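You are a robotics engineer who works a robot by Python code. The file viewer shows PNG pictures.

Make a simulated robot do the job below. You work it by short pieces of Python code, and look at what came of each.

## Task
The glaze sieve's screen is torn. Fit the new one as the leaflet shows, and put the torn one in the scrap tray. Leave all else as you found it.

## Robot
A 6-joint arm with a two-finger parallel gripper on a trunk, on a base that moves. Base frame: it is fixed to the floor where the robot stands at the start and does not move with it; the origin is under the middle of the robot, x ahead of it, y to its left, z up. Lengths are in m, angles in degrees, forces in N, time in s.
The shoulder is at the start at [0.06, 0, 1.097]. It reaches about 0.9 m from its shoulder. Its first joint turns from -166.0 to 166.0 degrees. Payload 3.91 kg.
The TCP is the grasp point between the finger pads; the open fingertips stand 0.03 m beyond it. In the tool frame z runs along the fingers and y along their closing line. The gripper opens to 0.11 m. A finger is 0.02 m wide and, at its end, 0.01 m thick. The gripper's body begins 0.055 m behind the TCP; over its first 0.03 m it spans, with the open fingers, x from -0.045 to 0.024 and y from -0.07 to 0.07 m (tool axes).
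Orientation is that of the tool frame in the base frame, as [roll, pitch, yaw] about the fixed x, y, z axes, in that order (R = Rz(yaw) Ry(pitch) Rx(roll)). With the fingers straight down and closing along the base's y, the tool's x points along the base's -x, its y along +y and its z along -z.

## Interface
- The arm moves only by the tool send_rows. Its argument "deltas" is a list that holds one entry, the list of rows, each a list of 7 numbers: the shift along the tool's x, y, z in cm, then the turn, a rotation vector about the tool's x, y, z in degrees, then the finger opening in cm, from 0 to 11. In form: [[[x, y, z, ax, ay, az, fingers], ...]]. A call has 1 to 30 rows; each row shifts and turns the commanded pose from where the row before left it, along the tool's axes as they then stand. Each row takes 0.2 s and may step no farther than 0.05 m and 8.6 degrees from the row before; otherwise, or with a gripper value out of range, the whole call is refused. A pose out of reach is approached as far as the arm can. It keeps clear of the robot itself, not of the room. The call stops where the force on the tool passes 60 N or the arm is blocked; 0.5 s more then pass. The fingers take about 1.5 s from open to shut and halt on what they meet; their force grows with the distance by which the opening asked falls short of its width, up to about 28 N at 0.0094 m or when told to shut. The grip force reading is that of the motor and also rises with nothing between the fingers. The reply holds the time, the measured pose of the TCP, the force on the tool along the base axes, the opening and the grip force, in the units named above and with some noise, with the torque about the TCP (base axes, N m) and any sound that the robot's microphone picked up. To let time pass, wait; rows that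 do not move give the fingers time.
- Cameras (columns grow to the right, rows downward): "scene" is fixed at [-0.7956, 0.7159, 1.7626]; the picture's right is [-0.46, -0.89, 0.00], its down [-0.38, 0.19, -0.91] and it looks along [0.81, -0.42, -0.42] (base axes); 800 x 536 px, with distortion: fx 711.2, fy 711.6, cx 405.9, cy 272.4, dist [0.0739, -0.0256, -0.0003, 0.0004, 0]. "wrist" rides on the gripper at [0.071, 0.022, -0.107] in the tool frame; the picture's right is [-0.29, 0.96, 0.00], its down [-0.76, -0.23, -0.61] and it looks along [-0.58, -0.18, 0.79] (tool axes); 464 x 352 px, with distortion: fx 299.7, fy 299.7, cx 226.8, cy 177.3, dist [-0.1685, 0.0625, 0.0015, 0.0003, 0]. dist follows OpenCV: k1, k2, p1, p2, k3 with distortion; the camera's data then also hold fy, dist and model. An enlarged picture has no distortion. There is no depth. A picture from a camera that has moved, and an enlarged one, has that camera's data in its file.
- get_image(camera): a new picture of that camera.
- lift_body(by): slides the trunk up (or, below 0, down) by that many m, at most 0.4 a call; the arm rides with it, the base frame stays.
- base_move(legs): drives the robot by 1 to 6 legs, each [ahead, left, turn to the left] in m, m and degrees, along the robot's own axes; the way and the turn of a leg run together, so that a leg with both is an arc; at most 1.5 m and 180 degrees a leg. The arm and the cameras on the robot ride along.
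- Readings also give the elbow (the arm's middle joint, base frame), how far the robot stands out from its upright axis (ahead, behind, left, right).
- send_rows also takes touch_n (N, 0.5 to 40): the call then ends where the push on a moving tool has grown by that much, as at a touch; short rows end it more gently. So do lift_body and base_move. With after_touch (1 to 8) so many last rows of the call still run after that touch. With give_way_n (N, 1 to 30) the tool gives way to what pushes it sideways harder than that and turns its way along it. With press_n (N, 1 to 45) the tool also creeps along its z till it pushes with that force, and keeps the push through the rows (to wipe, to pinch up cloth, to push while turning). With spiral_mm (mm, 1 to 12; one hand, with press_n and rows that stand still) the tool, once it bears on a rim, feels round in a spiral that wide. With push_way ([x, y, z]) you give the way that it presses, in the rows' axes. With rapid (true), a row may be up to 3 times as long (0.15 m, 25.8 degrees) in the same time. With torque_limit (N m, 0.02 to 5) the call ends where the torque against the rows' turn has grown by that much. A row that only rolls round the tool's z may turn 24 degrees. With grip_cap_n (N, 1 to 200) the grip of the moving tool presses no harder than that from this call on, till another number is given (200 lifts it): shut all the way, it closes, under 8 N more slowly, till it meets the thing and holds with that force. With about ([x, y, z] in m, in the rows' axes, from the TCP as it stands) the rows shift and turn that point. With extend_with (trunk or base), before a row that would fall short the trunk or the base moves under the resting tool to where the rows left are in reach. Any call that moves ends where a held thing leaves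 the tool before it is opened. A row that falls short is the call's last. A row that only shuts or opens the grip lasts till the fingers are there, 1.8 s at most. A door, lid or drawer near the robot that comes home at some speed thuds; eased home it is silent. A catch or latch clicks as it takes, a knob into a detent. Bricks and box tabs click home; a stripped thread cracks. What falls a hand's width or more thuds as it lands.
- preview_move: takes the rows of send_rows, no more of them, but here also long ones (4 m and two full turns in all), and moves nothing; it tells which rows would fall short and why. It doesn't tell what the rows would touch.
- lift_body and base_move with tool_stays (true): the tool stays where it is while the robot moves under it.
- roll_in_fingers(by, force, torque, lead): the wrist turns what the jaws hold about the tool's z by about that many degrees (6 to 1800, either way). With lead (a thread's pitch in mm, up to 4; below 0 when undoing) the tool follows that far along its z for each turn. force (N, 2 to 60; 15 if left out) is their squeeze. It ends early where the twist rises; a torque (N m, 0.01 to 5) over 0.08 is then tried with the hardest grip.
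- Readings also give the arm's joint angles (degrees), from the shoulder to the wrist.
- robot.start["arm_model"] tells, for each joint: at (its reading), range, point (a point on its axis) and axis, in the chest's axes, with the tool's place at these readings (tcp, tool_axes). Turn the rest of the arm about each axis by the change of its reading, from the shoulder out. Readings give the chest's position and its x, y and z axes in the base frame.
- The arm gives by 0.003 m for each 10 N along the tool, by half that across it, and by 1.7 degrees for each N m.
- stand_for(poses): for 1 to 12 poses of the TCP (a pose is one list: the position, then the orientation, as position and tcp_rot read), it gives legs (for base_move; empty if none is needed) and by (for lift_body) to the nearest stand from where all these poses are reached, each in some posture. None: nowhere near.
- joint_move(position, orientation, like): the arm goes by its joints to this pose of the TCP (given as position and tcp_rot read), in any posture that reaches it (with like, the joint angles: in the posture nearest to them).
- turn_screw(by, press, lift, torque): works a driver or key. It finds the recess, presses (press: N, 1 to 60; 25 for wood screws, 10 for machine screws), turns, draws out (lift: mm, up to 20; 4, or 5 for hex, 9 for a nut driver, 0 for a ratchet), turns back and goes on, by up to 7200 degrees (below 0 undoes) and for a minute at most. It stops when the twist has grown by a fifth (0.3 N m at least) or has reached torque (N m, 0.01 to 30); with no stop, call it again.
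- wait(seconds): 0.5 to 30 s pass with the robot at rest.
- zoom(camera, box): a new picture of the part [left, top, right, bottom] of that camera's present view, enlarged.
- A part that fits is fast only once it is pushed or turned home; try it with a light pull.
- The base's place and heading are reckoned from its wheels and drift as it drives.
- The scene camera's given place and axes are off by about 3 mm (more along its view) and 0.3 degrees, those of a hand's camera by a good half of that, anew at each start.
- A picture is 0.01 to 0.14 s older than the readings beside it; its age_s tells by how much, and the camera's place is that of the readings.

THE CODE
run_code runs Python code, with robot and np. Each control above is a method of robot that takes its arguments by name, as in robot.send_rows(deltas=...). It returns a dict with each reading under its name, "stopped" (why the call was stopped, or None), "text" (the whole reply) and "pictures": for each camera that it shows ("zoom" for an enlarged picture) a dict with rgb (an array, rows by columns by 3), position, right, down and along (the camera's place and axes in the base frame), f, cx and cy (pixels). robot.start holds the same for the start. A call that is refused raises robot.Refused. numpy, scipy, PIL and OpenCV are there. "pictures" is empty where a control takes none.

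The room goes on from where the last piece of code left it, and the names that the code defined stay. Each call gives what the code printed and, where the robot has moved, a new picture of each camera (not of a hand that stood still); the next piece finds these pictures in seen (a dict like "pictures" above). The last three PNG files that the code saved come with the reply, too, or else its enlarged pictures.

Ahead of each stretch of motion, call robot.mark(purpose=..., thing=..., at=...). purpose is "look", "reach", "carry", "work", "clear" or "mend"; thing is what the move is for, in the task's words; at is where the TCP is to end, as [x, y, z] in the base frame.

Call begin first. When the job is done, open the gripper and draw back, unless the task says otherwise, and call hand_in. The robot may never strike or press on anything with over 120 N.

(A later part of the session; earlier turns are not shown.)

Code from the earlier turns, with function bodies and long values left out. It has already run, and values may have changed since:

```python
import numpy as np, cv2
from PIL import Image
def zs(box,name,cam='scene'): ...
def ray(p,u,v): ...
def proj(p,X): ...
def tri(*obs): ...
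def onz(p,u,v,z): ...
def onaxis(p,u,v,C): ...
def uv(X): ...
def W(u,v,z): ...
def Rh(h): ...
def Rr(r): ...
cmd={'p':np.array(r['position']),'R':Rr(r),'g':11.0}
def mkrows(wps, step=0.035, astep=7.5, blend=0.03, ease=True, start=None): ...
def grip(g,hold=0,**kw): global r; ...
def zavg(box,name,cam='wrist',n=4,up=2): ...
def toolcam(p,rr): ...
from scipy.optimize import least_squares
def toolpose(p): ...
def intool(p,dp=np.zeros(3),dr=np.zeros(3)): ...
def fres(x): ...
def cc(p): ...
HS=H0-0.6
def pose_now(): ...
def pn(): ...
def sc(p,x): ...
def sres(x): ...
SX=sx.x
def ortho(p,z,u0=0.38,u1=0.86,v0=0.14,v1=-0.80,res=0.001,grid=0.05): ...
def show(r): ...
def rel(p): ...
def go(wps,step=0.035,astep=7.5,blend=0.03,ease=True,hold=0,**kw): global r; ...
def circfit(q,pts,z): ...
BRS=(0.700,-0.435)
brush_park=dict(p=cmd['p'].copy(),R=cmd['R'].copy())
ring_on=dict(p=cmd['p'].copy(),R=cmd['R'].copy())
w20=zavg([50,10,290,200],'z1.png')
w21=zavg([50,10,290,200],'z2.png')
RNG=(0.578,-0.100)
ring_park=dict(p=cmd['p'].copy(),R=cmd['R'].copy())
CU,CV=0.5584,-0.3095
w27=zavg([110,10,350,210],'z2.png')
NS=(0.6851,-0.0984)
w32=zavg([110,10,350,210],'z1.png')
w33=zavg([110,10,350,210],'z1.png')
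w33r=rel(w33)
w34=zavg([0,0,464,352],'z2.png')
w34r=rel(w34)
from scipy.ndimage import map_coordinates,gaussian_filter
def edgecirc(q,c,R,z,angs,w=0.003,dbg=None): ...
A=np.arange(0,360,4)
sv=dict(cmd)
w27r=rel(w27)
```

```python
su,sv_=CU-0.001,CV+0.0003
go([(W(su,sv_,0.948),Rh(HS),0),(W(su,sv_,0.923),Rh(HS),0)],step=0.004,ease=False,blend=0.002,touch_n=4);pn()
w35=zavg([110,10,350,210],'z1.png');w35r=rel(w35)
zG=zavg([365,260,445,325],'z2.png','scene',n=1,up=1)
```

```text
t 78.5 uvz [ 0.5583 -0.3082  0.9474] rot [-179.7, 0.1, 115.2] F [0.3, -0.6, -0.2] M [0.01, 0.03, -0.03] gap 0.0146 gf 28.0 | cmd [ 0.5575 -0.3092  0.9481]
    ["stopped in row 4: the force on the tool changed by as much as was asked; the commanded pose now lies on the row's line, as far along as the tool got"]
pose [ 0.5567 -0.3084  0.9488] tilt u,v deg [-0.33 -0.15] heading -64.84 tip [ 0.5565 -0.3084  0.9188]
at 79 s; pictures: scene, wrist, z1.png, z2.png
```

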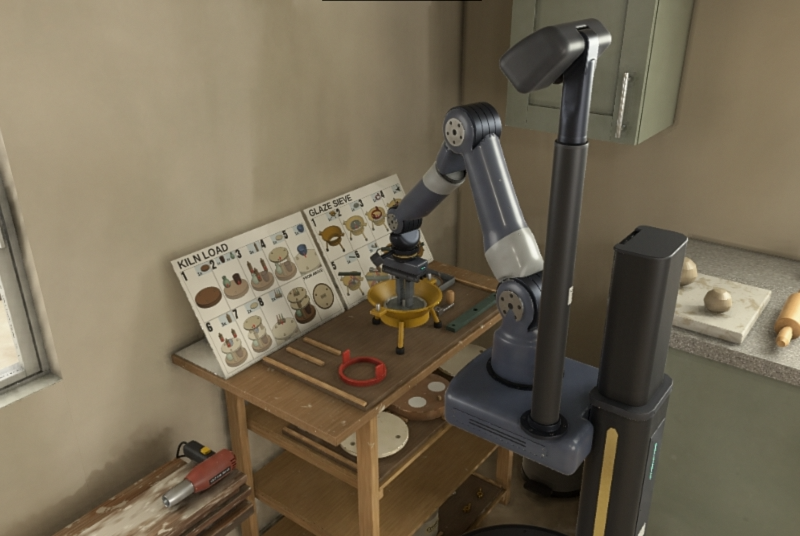

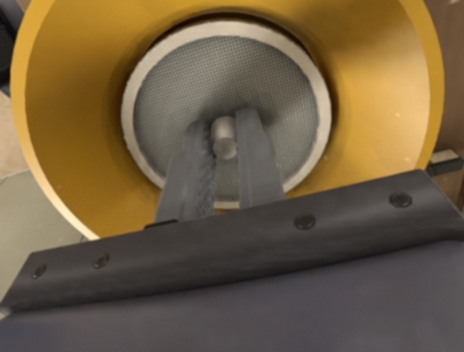

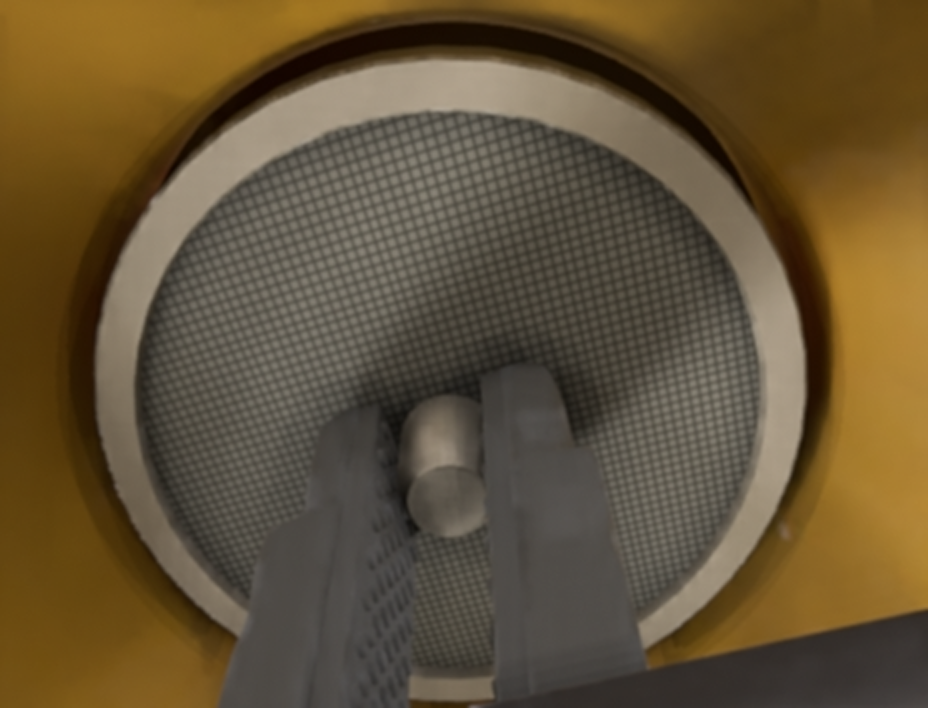

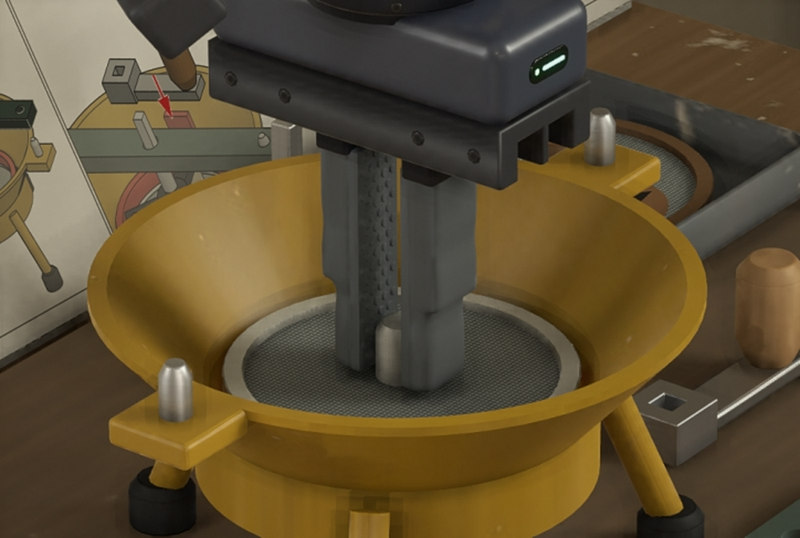

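```python
w36=zavg([0,0,464,352],None);w36r=rel(w36)
Ar=np.r_[-22:45:2,150:232:2]
zG_=sc(zG,SX)
for z in (0.943,0.945,0.947):
    print(z,'rim in',edgecirc(w36r,(CU,CV),0.0895-(z-0.945)*0.6,z,Ar,w=0.0035,dbg='z1.png'),'rim out',edgecirc(w36r,(CU,CV),0.0955-(z-0.945)*0.6,z,Ar,w=0.0035))
for z in (0.9165,0.918,0.9195):
    print(z,'screen',edgecirc(w35r,(CU,CV),0.055,z,np.r_[-40:40:3,140:225:3],w=0.0025))
print('scene rim',edgecirc(zG_,(CU,CV),0.0955,0.945,np.r_[0:70:3,170:250:3],w=0.005,dbg='z2.png'))
print('scene screen',edgecirc(zG_,(CU,CV),0.055,0.918,np.r_[-10:60:3,190:240:3],w=0.004,dbg='z3.png'))
```

```text
0.943 rim in (array([ 0.5577, -0.3105,  0.0918]), 63, 0.13) rim out (array([ 0.5575, -0.3112,  0.0983]), 56, 0.06)
0.945 rim in (array([ 0.5581, -0.3093,  0.0902]), 65, 0.16) rim out (array([ 0.5579, -0.3099,  0.0965]), 61, 0.07)
0.947 rim in (array([ 0.5585, -0.308 ,  0.0886]), 65, 0.13) rim out (array([ 0.5584, -0.3087,  0.0948]), 65, 0.09)
0.9165 screen (array([ 0.5574, -0.31  ,  0.0553]), 56, 0.08)
0.918 screen (array([ 0.5576, -0.3094,  0.0547]), 55, 0.08)
0.9195 screen (array([ 0.5579, -0.3086,  0.0541]), 55, 0.09)
scene rim (array([ 0.5589, -0.3091,  0.0962]), 50, 0.51)
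scene screen (array([ 0.5558, -0.3075,  0.0553]), 38, 0.07)
at 79 s; pictures: z1.png, z2.png, z3.png
```

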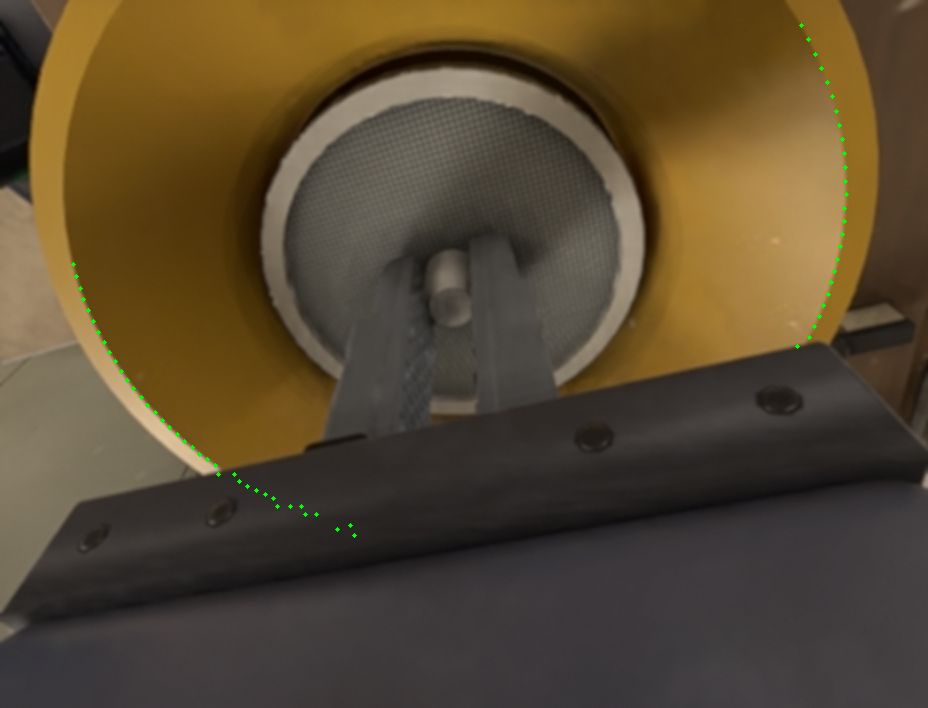

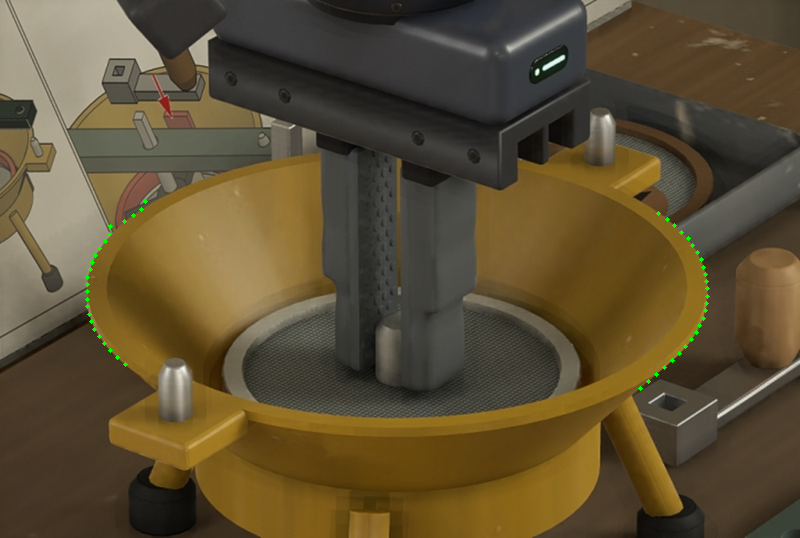

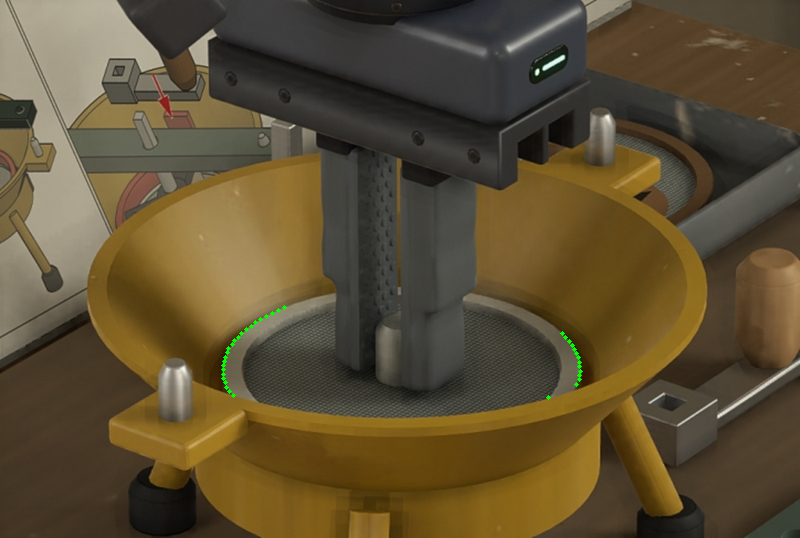

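```python
su,sv_=0.5583,-0.3083
go([(W(su,sv_,0.9475),Rh(HS),0),(W(su,sv_,0.923),Rh(HS),0)],step=0.003,ease=False,blend=0.0003,touch_n=6);pn()
w35=zavg([110,10,350,210],'z1.png');w35r=rel(w35)
zG=zavg([365,260,445,325],'z2.png','scene',n=1,up=1)
```

```text
t 80.7 uvz [ 0.5572 -0.3083  0.9314] rot [-179.8, 0.1, 115.2] F [0.8, 1.0, 0.0] M [0.02, -0.05, 0.03] gap 0.0146 gf 28.2 | cmd [ 0.5583 -0.3083  0.9304]
    ["stopped in row 9: the force on the tool changed by as much as was asked; the commanded pose now lies on the row's line, as far along as the tool got"]
pose [ 0.5582 -0.3073  0.9295] tilt u,v deg [-0.21 -0.16] heading -64.83 tip [ 0.5581 -0.3074  0.8995]
at 81 s; pictures: scene, wrist, z1.png, z2.png
```

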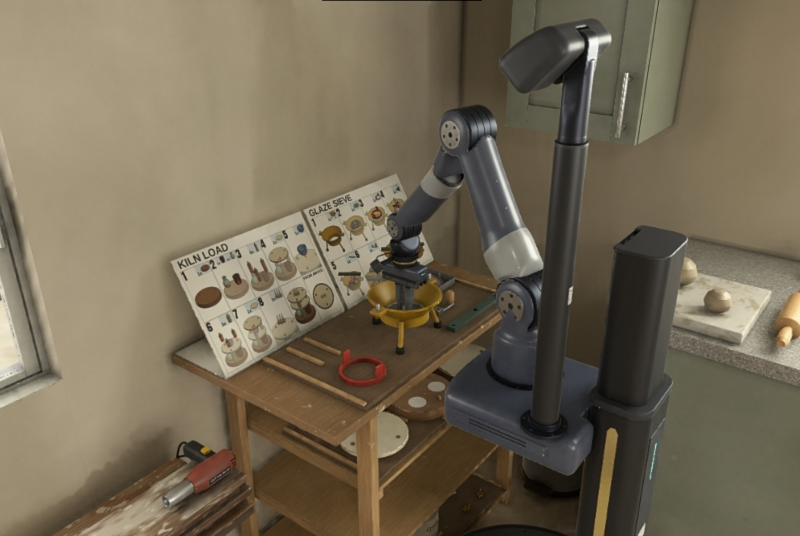

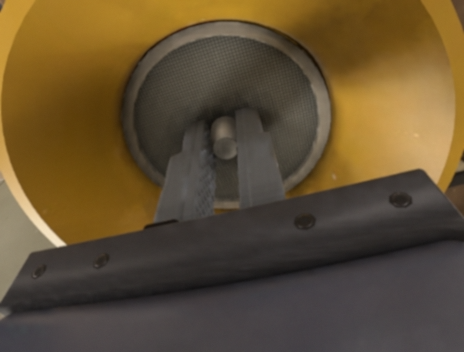

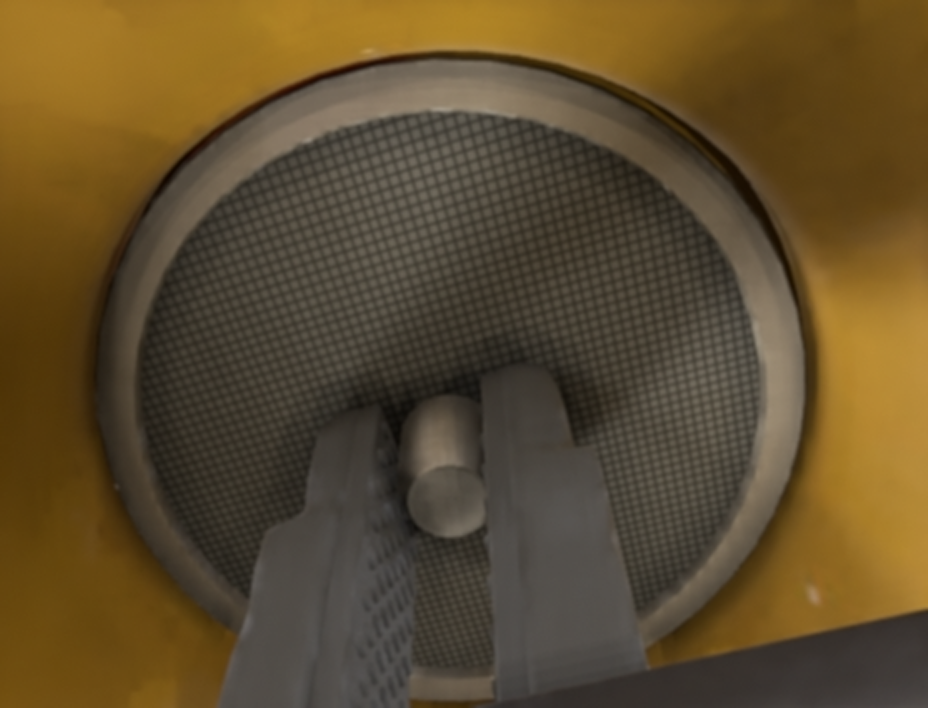

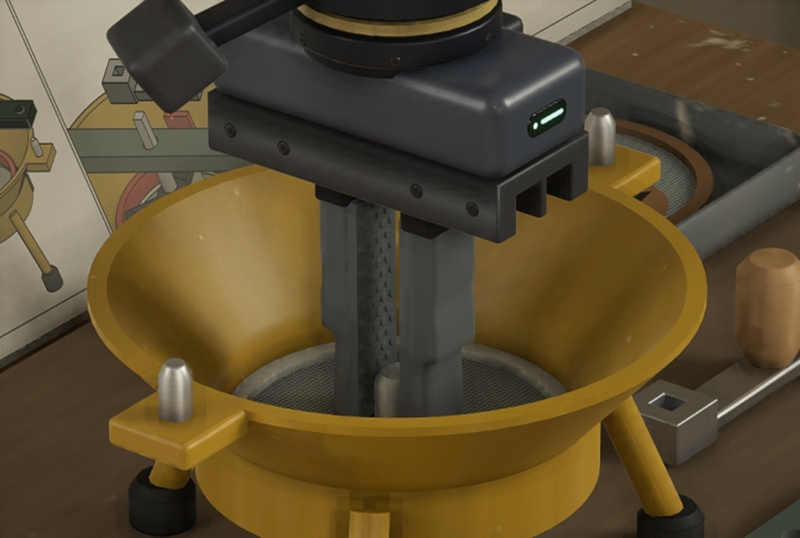

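```python
robot.mark(purpose='clear',thing="new screen",at=W(su,sv_,1.0).tolist())
grip(2.6)
robot.mark(purpose='reach',thing="glaze sieve's ring",at=ring_park['p'].tolist())
go([(W(su,sv_,1.025),Rh(HS),2.6),(W(*RNG,1.025),Rh(HS),2.0),(W(*RNG,0.8875),Rh(HS),2.0)],blend=0.04);pn()
w37=zavg([190,95,270,175],'z1.png');w37r=rel(w37)
w38=zavg([50,10,290,200],'z2.png');w38r=rel(w38)
zG=zavg([365,260,445,325],'z3.png','scene',n=1,up=1)
```

```text
t 81.7 uvz [ 0.557  -0.3088  0.9309] rot [-179.8, 0.1, 115.2] F [0.0, 0.3, -1.5] M [0.01, -0.05, 0.0] gap 0.0255 gf 0.0 | cmd [ 0.5583 -0.3083  0.9304]
    ['mean force: [-0.03, 0.18, 0.12]']
t 85.0 uvz [ 0.5769 -0.0985  0.8879] rot [-179.9, -0.2, 115.1] F [0.1, -0.1, 0.6] M [0.01, -0.03, 0.0] gap 0.0203 gf 0.1 | cmd [ 0.578  -0.1     0.8875]
pose [ 0.5766 -0.0986  0.8871] tilt u,v deg [-0.14  0.22] heading -65.01 tip [ 0.5765 -0.0985  0.8571]
at 85 s; pictures: scene, wrist, z1.png, z2.png, z3.png
```

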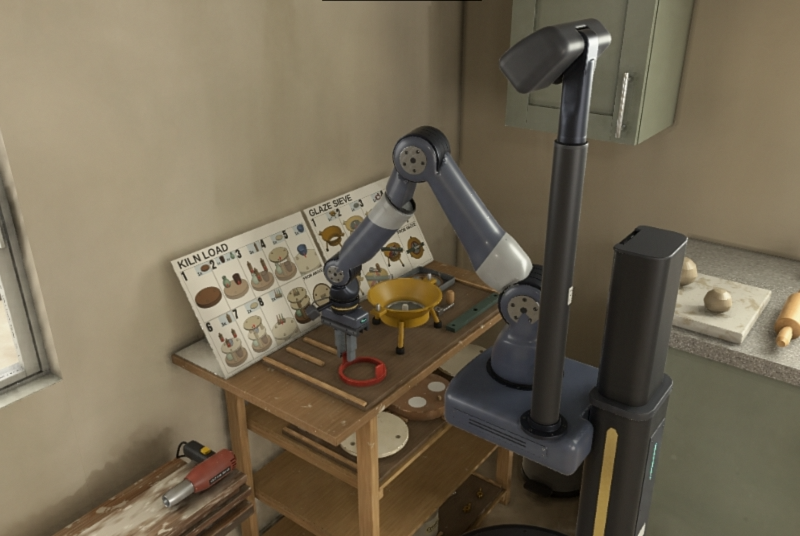

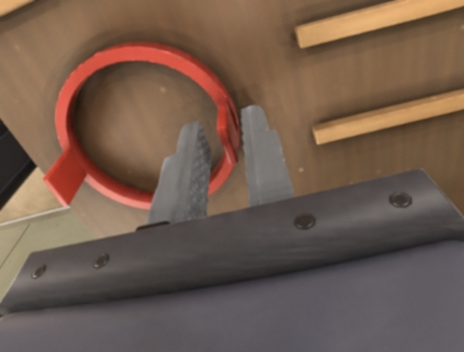

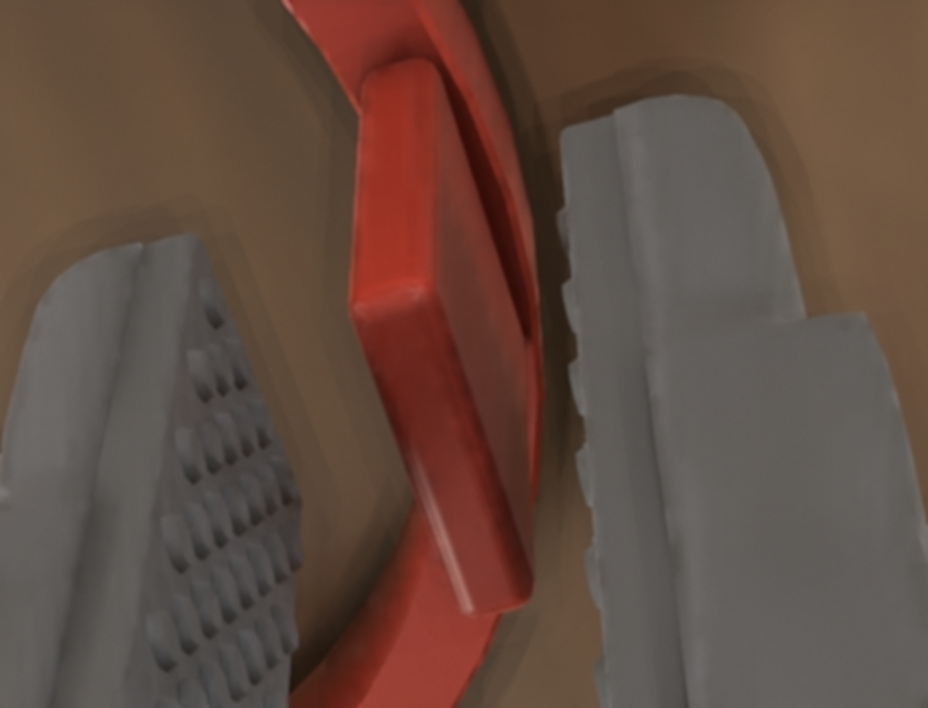

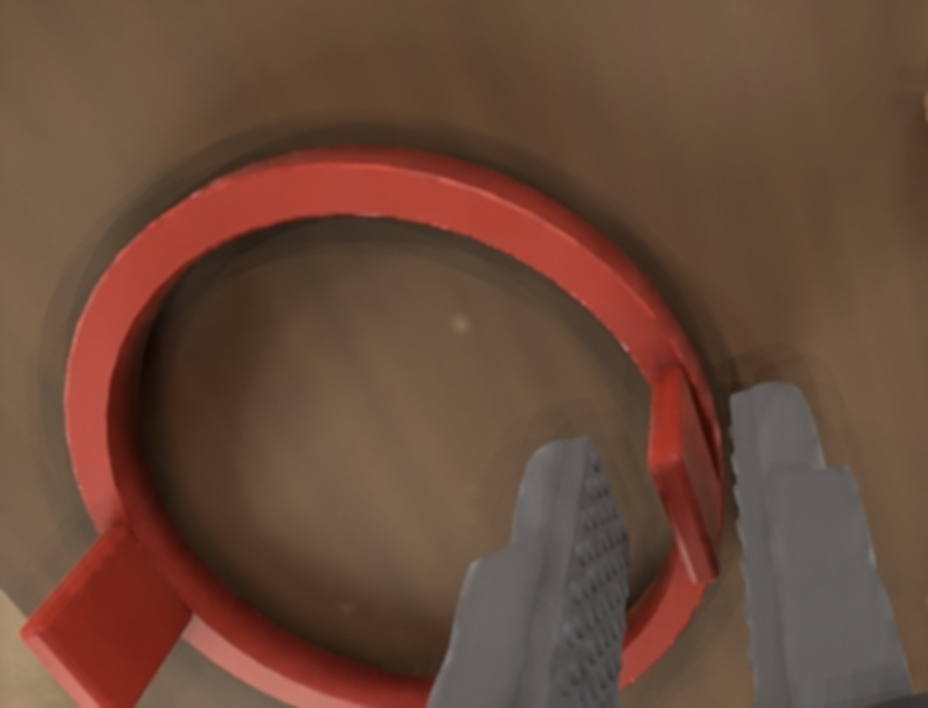

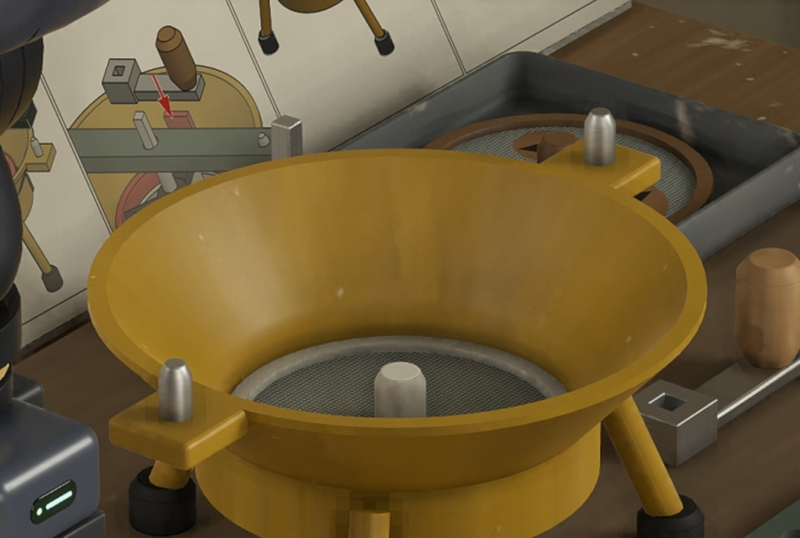

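```python
grip(0.0,hold=1)
robot.mark(purpose='carry',thing="glaze sieve's ring",at=ring_on['p'].tolist())
TAB=(0.6100,-0.3095)
go([(W(*RNG,1.04),Rh(HS),0),(W(*TAB,1.04),Rh(HS),0),(W(*TAB,0.9755),Rh(HS),0)],blend=0.03,step=0.03);pn()
w39=zavg([50,10,290,200],'z1.png');w39r=rel(w39)
w40=zavg([0,0,340,260],'z2.png');w40r=rel(w40)
zG=zavg([365,260,445,325],'z3.png','scene',n=1,up=1)
```

```text
t 85.9 uvz [ 0.5779 -0.099   0.8869] rot [-179.9, -0.2, 115.1] F [0.5, 0.9, -0.7] M [0.04, 0.02, 0.0] gap 0.0036 gf 28.2 | cmd [ 0.578  -0.1     0.8875]
    ['mean force: [0.37, -0.22, -0.12]']
t 89.6 uvz [ 0.6105 -0.3092  0.9758] rot [-179.9, -0.2, 115.1] F [0.4, -0.5, 0.4] M [0.05, -0.04, -0.01] gap 0.0036 gf 28.0 | cmd [ 0.61   -0.3095  0.9755]
pose [ 0.609  -0.3093  0.9743] tilt u,v deg [-0.11  0.1 ] heading -64.96 tip [ 0.6089 -0.3093  0.9443]
at 90 s; pictures: scene, wrist, z1.png, z2.png, z3.png
```

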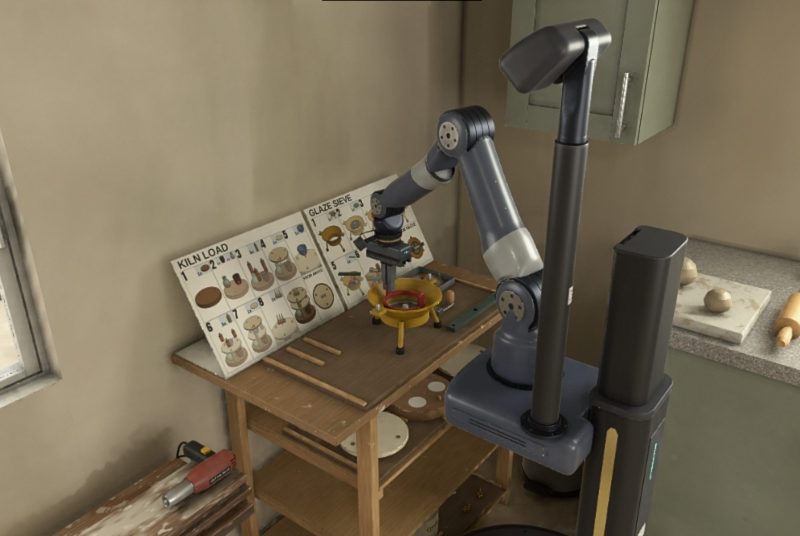

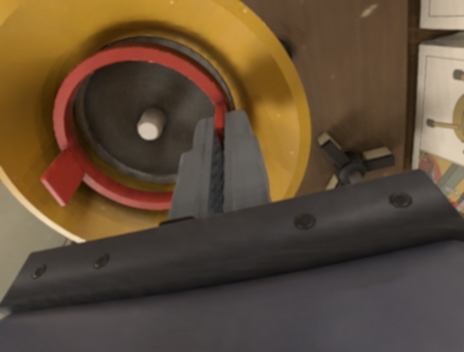

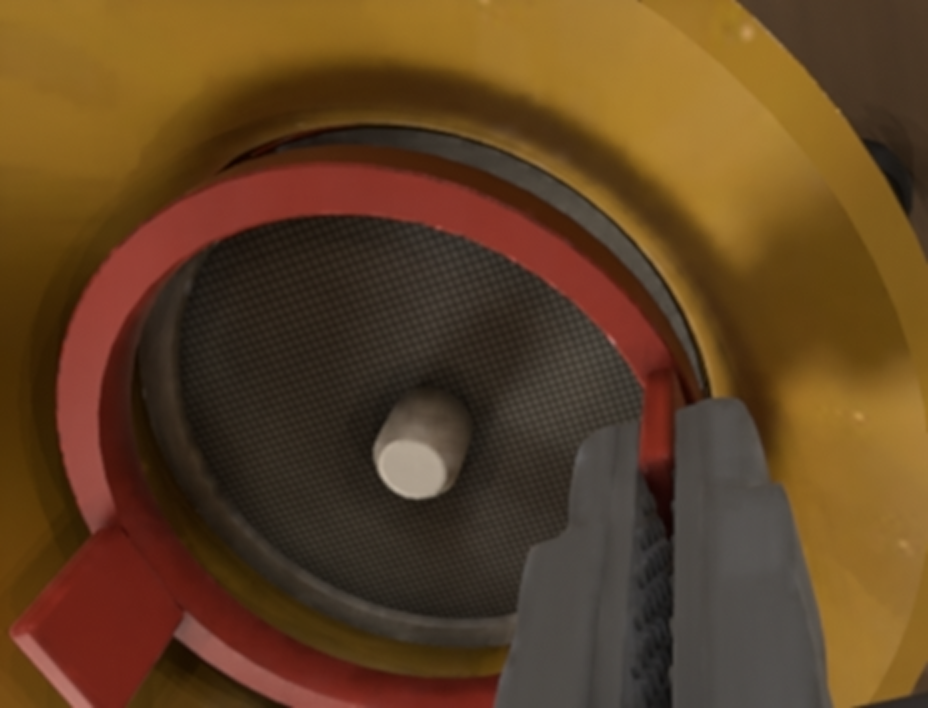

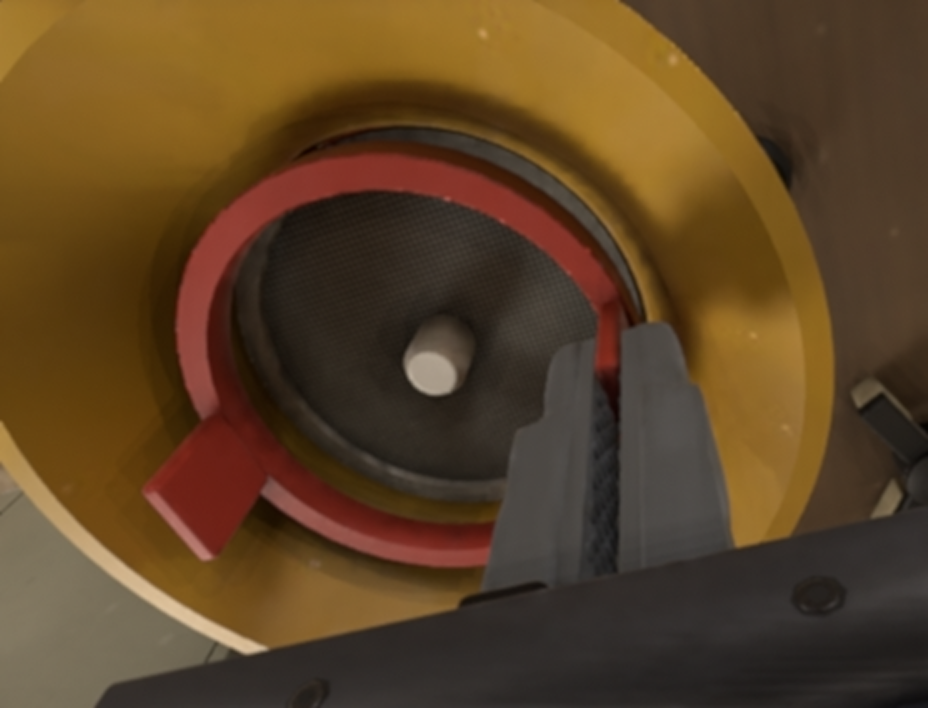

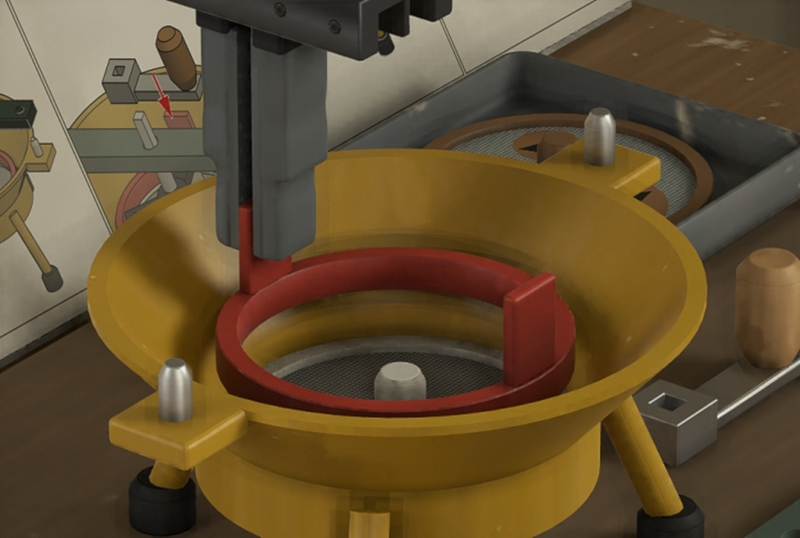

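```python
zG_=sc(zG,SX)
Ar=np.r_[-25:60:2,120:140:2,180:235:2]
for z in (0.944,0.9455,0.947):
    print(z,'rim out',edgecirc(w40r,(CU,CV),0.096-(z-0.9455)*0.6,z,Ar,w=0.0035,dbg='z1.png'))
Ai=np.r_[25:160:3];Ao=np.r_[125:165:3,205:285:3]
sv=dict(cmd);cmd['p']=W(0.611,-0.3105,0.9755);w21r=rel(w21);cmd['p']=W(0.611,-0.3105,0.9555);w20r=rel(w20);cmd.update(sv)
for nm,q in (('now',w39r),('out',w21r)):
  for z in (0.930,0.9315,0.933):
    print(nm,z,'ring in',edgecirc(q,(CU,CV),0.047,z,np.r_[25:130:3],w=0.003),'ring out',edgecirc(q,(CU,CV),0.055,z,Ao,w=0.003,dbg='z2.png' if nm=='now' else None))
print('boss now',uv(onz(w39r,411,468,0.915)),'boss then',uv(onz(w21r,404,466,0.915)),'boss seated',uv(onz(w20r,387,526,0.915)))
print('seated ring in',edgecirc(w20r,(CU,CV),0.047,0.9115,np.r_[25:130:3],w=0.003))
print('scene ring',edgecirc(zG_,(CU,CV),0.055,0.931,np.r_[20:60:3,200:250:3,-90:-20:3],w=0.004,dbg='z3.png'))
```

```text
0.944 rim out (array([ 0.5574, -0.31  ,  0.0966]), 57, 0.05)
0.9455 rim out (array([ 0.5582, -0.3092,  0.0956]), 57, 0.07)
0.947 rim out (array([ 0.559 , -0.3084,  0.0945]), 60, 0.05)
now 0.93 ring in (array([ 0.5581, -0.3093,  0.0494]), 35, 0.06) ring out (array([ 0.5585, -0.3088,  0.0555]), 18, 0.04)
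now 0.9315 ring in (array([ 0.5588, -0.3087,  0.049 ]), 22, 0.06) ring out (array([ 0.5592, -0.3081,  0.055 ]), 17, 0.02)
now 0.933 ring in (array([ 0.558 , -0.3039,  0.0442]), 12, 0.02) ring out (array([ 0.5606, -0.3075,  0.0551]), 15, 0.03)
out 0.93 ring in (array([ 0.5588, -0.3117,  0.0497]), 35, 0.09) ring out (array([ 0.5592, -0.3107,  0.0555]), 18, 0.04)
out 0.9315 ring in (array([ 0.5595, -0.3109,  0.0491]), 35, 0.07) ring out (array([ 0.56  , -0.3101,  0.0551]), 17, 0.03)
out 0.933 ring in (array([ 0.5603, -0.3102,  0.0487]), 33, 0.07) ring out (array([ 0.5607, -0.3093,  0.0545]), 17, 0.03)
boss now [ 0.5576 -0.3093  0.915 ] boss then [ 0.5575 -0.3095  0.915 ] boss seated [ 0.5585 -0.3107  0.915 ]
seated ring in (array([ 0.5595, -0.3111,  0.0491]), 35, 0.07)
scene ring (array([ 0.5587, -0.3083,  0.0555]), 55, 0.09)
at 90 s; pictures: z1.png, z2.png, z3.png
```

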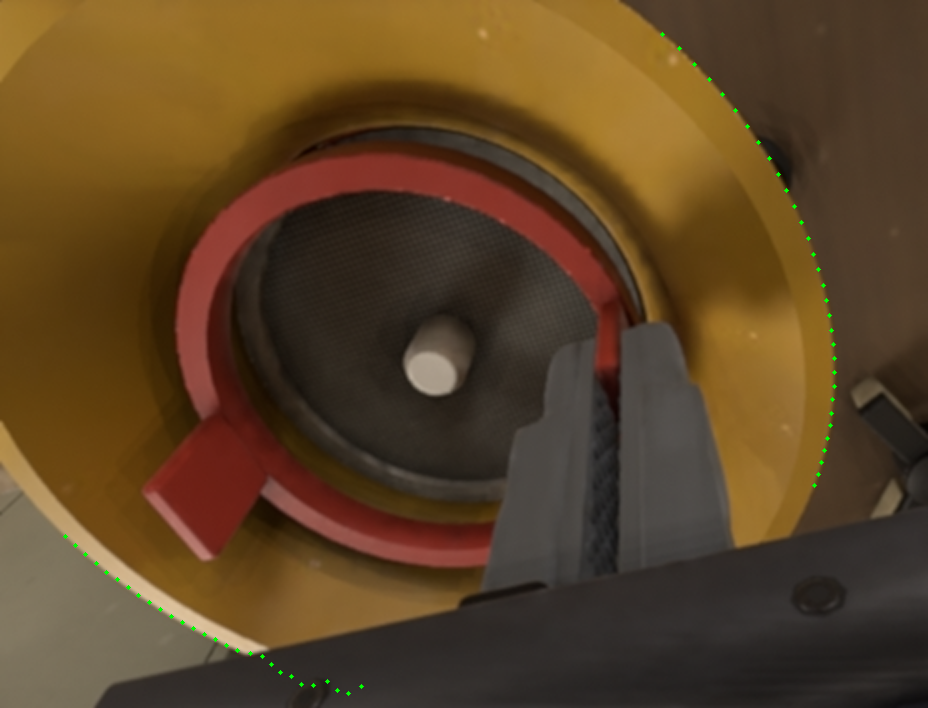

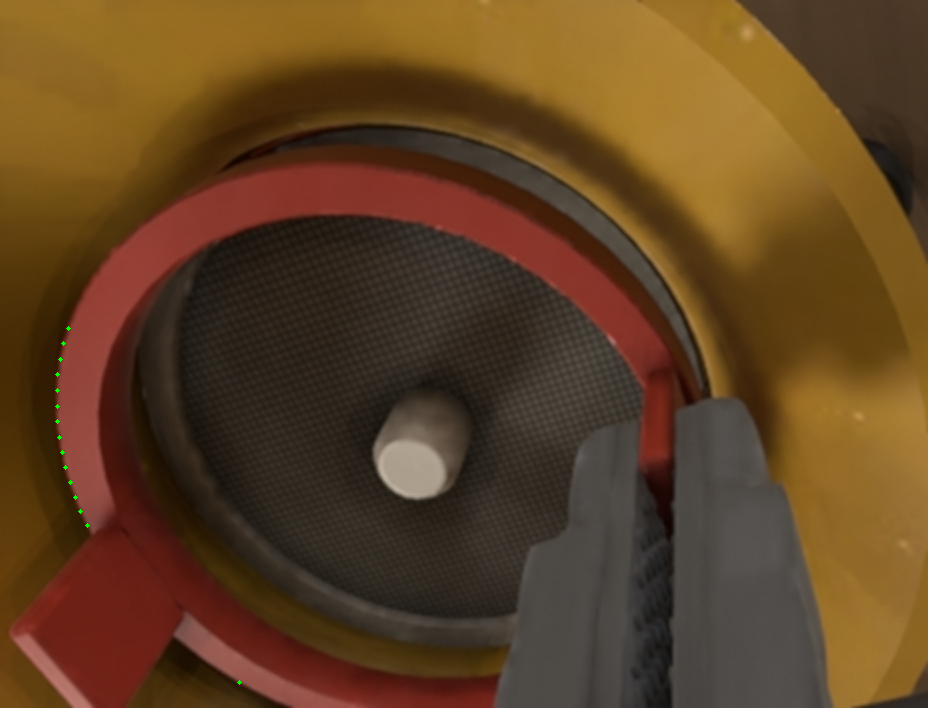

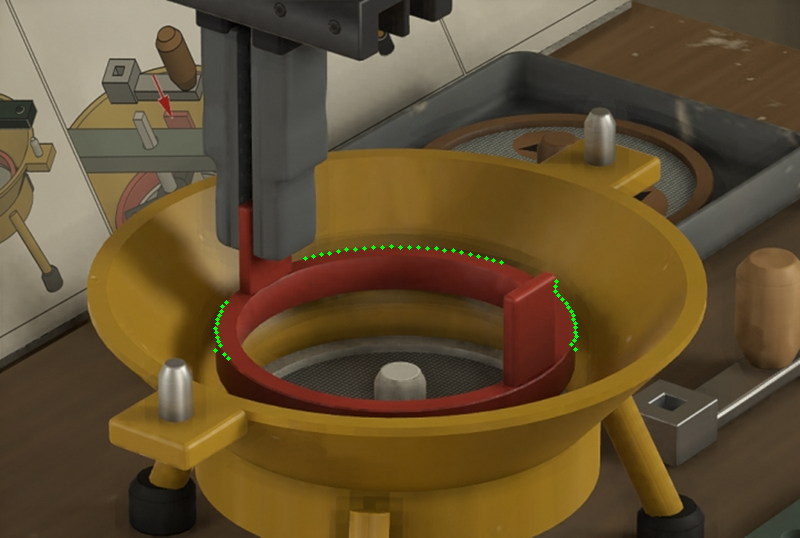

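```python
TAB=(0.6098,-0.3101)
go([(W(*TAB,0.972),Rh(HS),0),(W(*TAB,0.950),Rh(HS),0)],step=0.003,ease=False,blend=0.001,touch_n=7);pn()
w41=zavg([50,10,290,200],'z1.png');w41r=rel(w41)
zG=zavg([365,260,445,325],'z3.png','scene',n=1,up=1)
```

```text
t 92.0 uvz [ 0.6106 -0.3094  0.9552] rot [-179.9, -0.2, 115.0] F [-0.9, -0.9, 2.3] M [0.01, 0.0, -0.01] gap 0.0036 gf 27.5 | cmd [ 0.6098 -0.3101  0.9562]
    ['heard: snap', "stopped in row 9: the force on the tool changed by as much as was asked; the commanded pose now lies on the row's line, as far along as the tool got"]
pose [ 0.6099 -0.3097  0.9572] tilt u,v deg [-0.19  0.1 ] heading -64.84 tip [ 0.6098 -0.3096  0.9272]
at 92 s; pictures: scene, wrist, z1.png, z3.png
```

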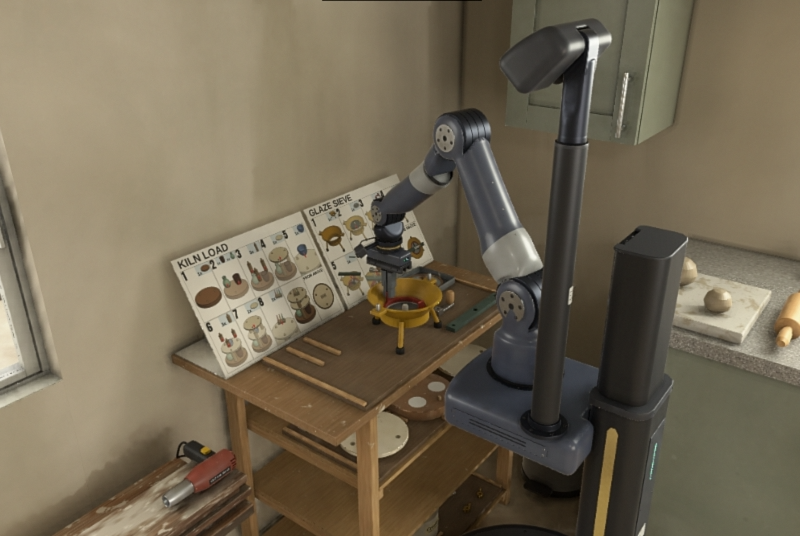

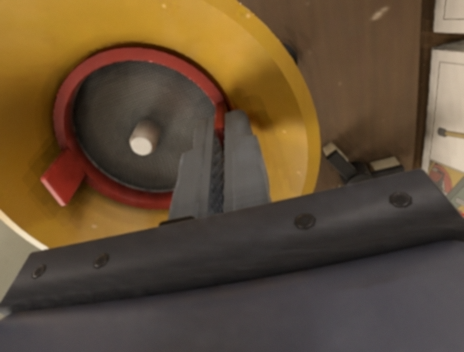

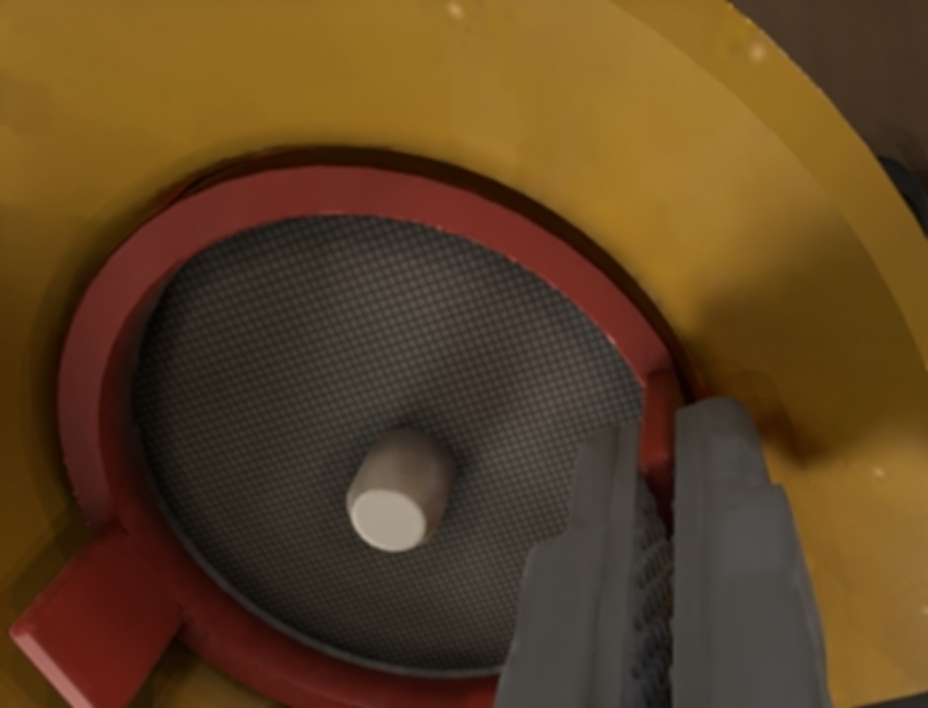

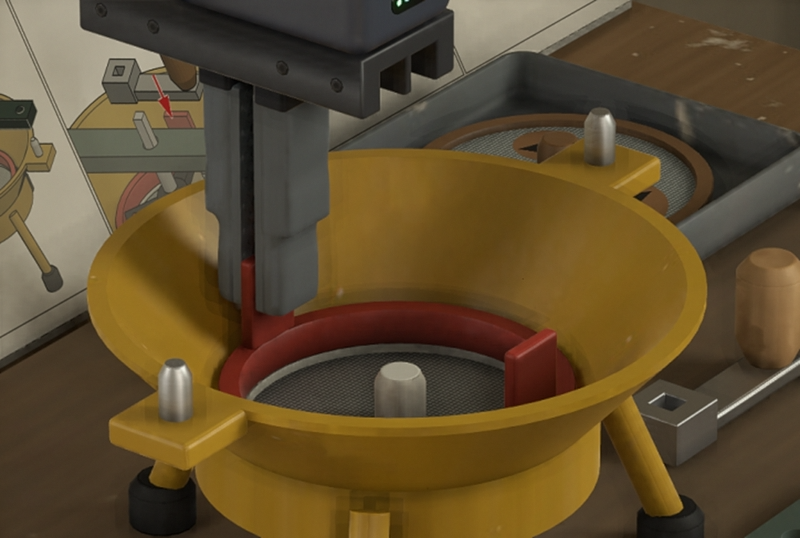

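```python
robot.mark(purpose='clear',thing="glaze sieve's ring",at=W(*TAB,1.0).tolist())
grip(1.15)
robot.mark(purpose='reach',thing="glaze sieve's brush",at=brush_park['p'].tolist())
go([(W(*TAB,0.975),Rh(HS),1.2),(W(*TAB,1.015),Rh(HS),1.8),(W(*BRS,1.015),Rh(HS),3.0),(W(*BRS,0.8919),Rh(HS),3.0)],blend=0.035);pn()
w42=zavg([150,20,310,200],'z1.png');w42r=rel(w42)
zG=zavg([365,260,445,325],'z3.png','scene',n=1,up=1)
```

```text
t 92.5 uvz [ 0.6114 -0.3089  0.9549] rot [-179.8, -0.1, 115.1] F [0.2, -0.1, 0.5] M [-0.01, -0.02, 0.02] gap 0.0117 gf 0.0 | cmd [ 0.6098 -0.3101  0.9562]
    ['mean force: [-0.5, -0.35, 1.09]']
t 95.1 uvz [ 0.6996 -0.4349  0.8907] rot [-179.9, 0.3, 115.0] F [0.1, 0.1, 0.2] M [-0.04, -0.01, -0.02] gap 0.0303 gf 0.1 | cmd [ 0.7    -0.435   0.8919]
pose [ 0.6977 -0.4344  0.8919] tilt u,v deg [-0.1  -0.25] heading -64.88 tip [ 0.6976 -0.4345  0.8619]
at 95 s; pictures: scene, wrist, z1.png, z3.png
```

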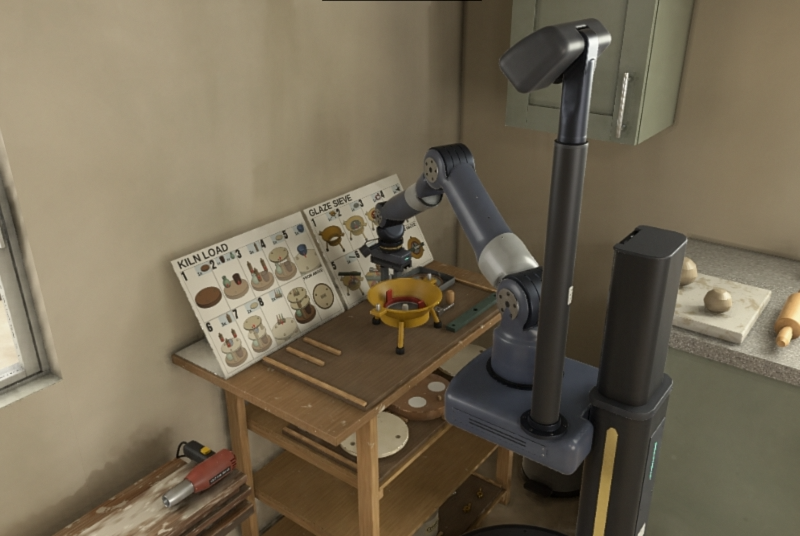

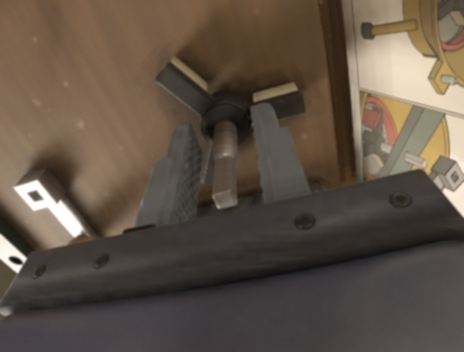

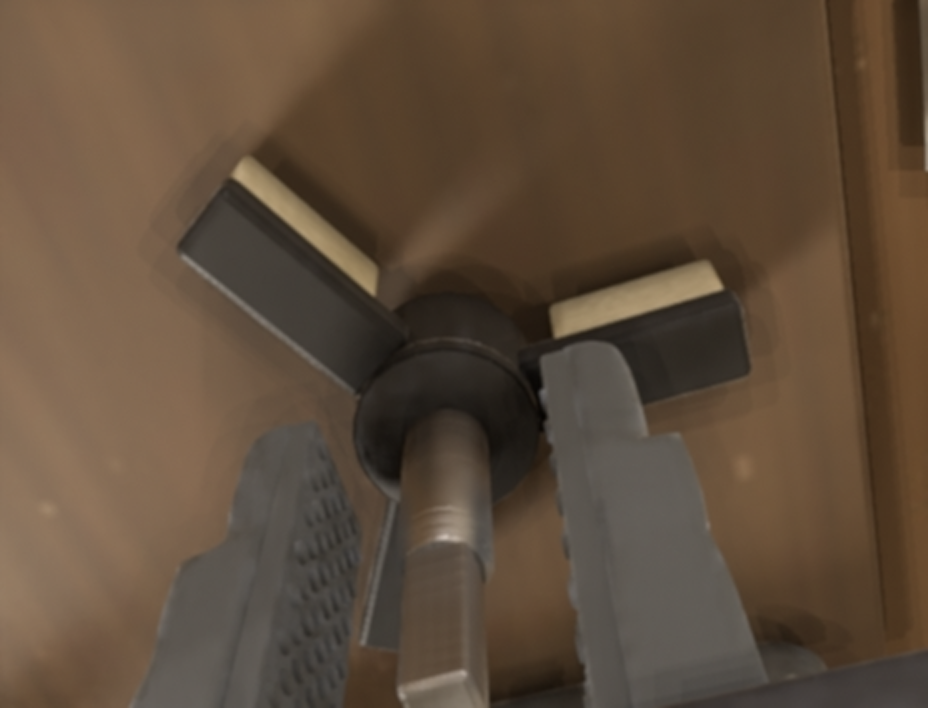

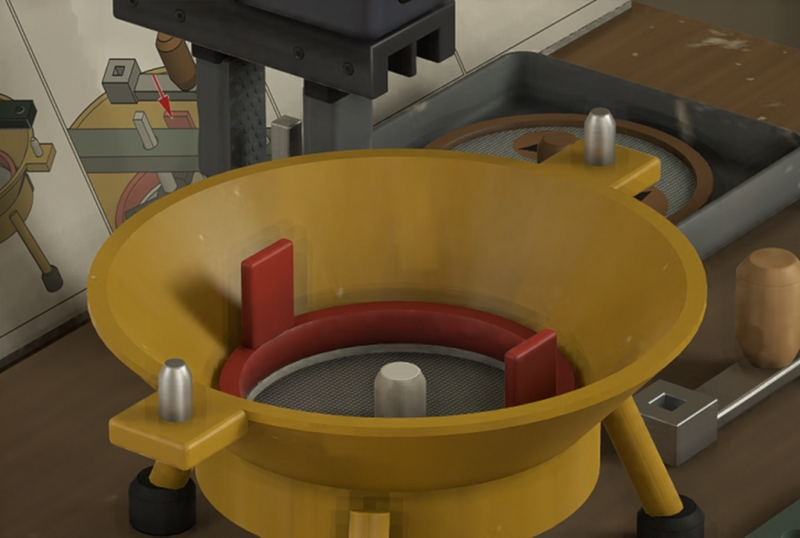

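```python
grip(0.0,hold=1)
CU,CV=0.5580,-0.3085
robot.mark(purpose='carry',thing="glaze sieve's brush",at=W(CU,CV,0.957).tolist())
go([(W(*BRS,1.035),Rh(HS),0),(W(CU,CV,1.035),Rh(HS),0),(W(CU,CV,0.983),Rh(HS),0)],blend=0.028,step=0.03);pn()
w43=zavg([150,20,310,200],'z1.png');w43r=rel(w43)
w44=zavg([0,0,464,352],None);w44r=rel(w44)
zG=zavg([375,270,435,315],'z3.png','scene',n=1,up=1)
```

```text
t 96.1 uvz [ 0.6995 -0.4345  0.891 ] rot [-180.0, 0.1, 115.1] F [0.8, 0.2, -0.1] M [0.02, 0.01, 0.01] gap 0.0112 gf 28.0 | cmd [ 0.7    -0.435   0.8919]
    ['mean force: [0.21, 0.13, -0.03]']
t 99.3 uvz [ 0.5593 -0.3083  0.9808] rot [-180.0, 0.1, 115.1] F [0.3, 0.9, -1.1] M [0.01, 0.0, 0.0] gap 0.0112 gf 28.1 | cmd [ 0.558  -0.3085  0.983 ]
pose [ 0.5578 -0.3085  0.9812] tilt u,v deg [ 0.08 -0.14] heading -64.77 tip [ 0.5578 -0.3086  0.9512]
at 99 s; pictures: scene, wrist, z1.png, z3.png
```

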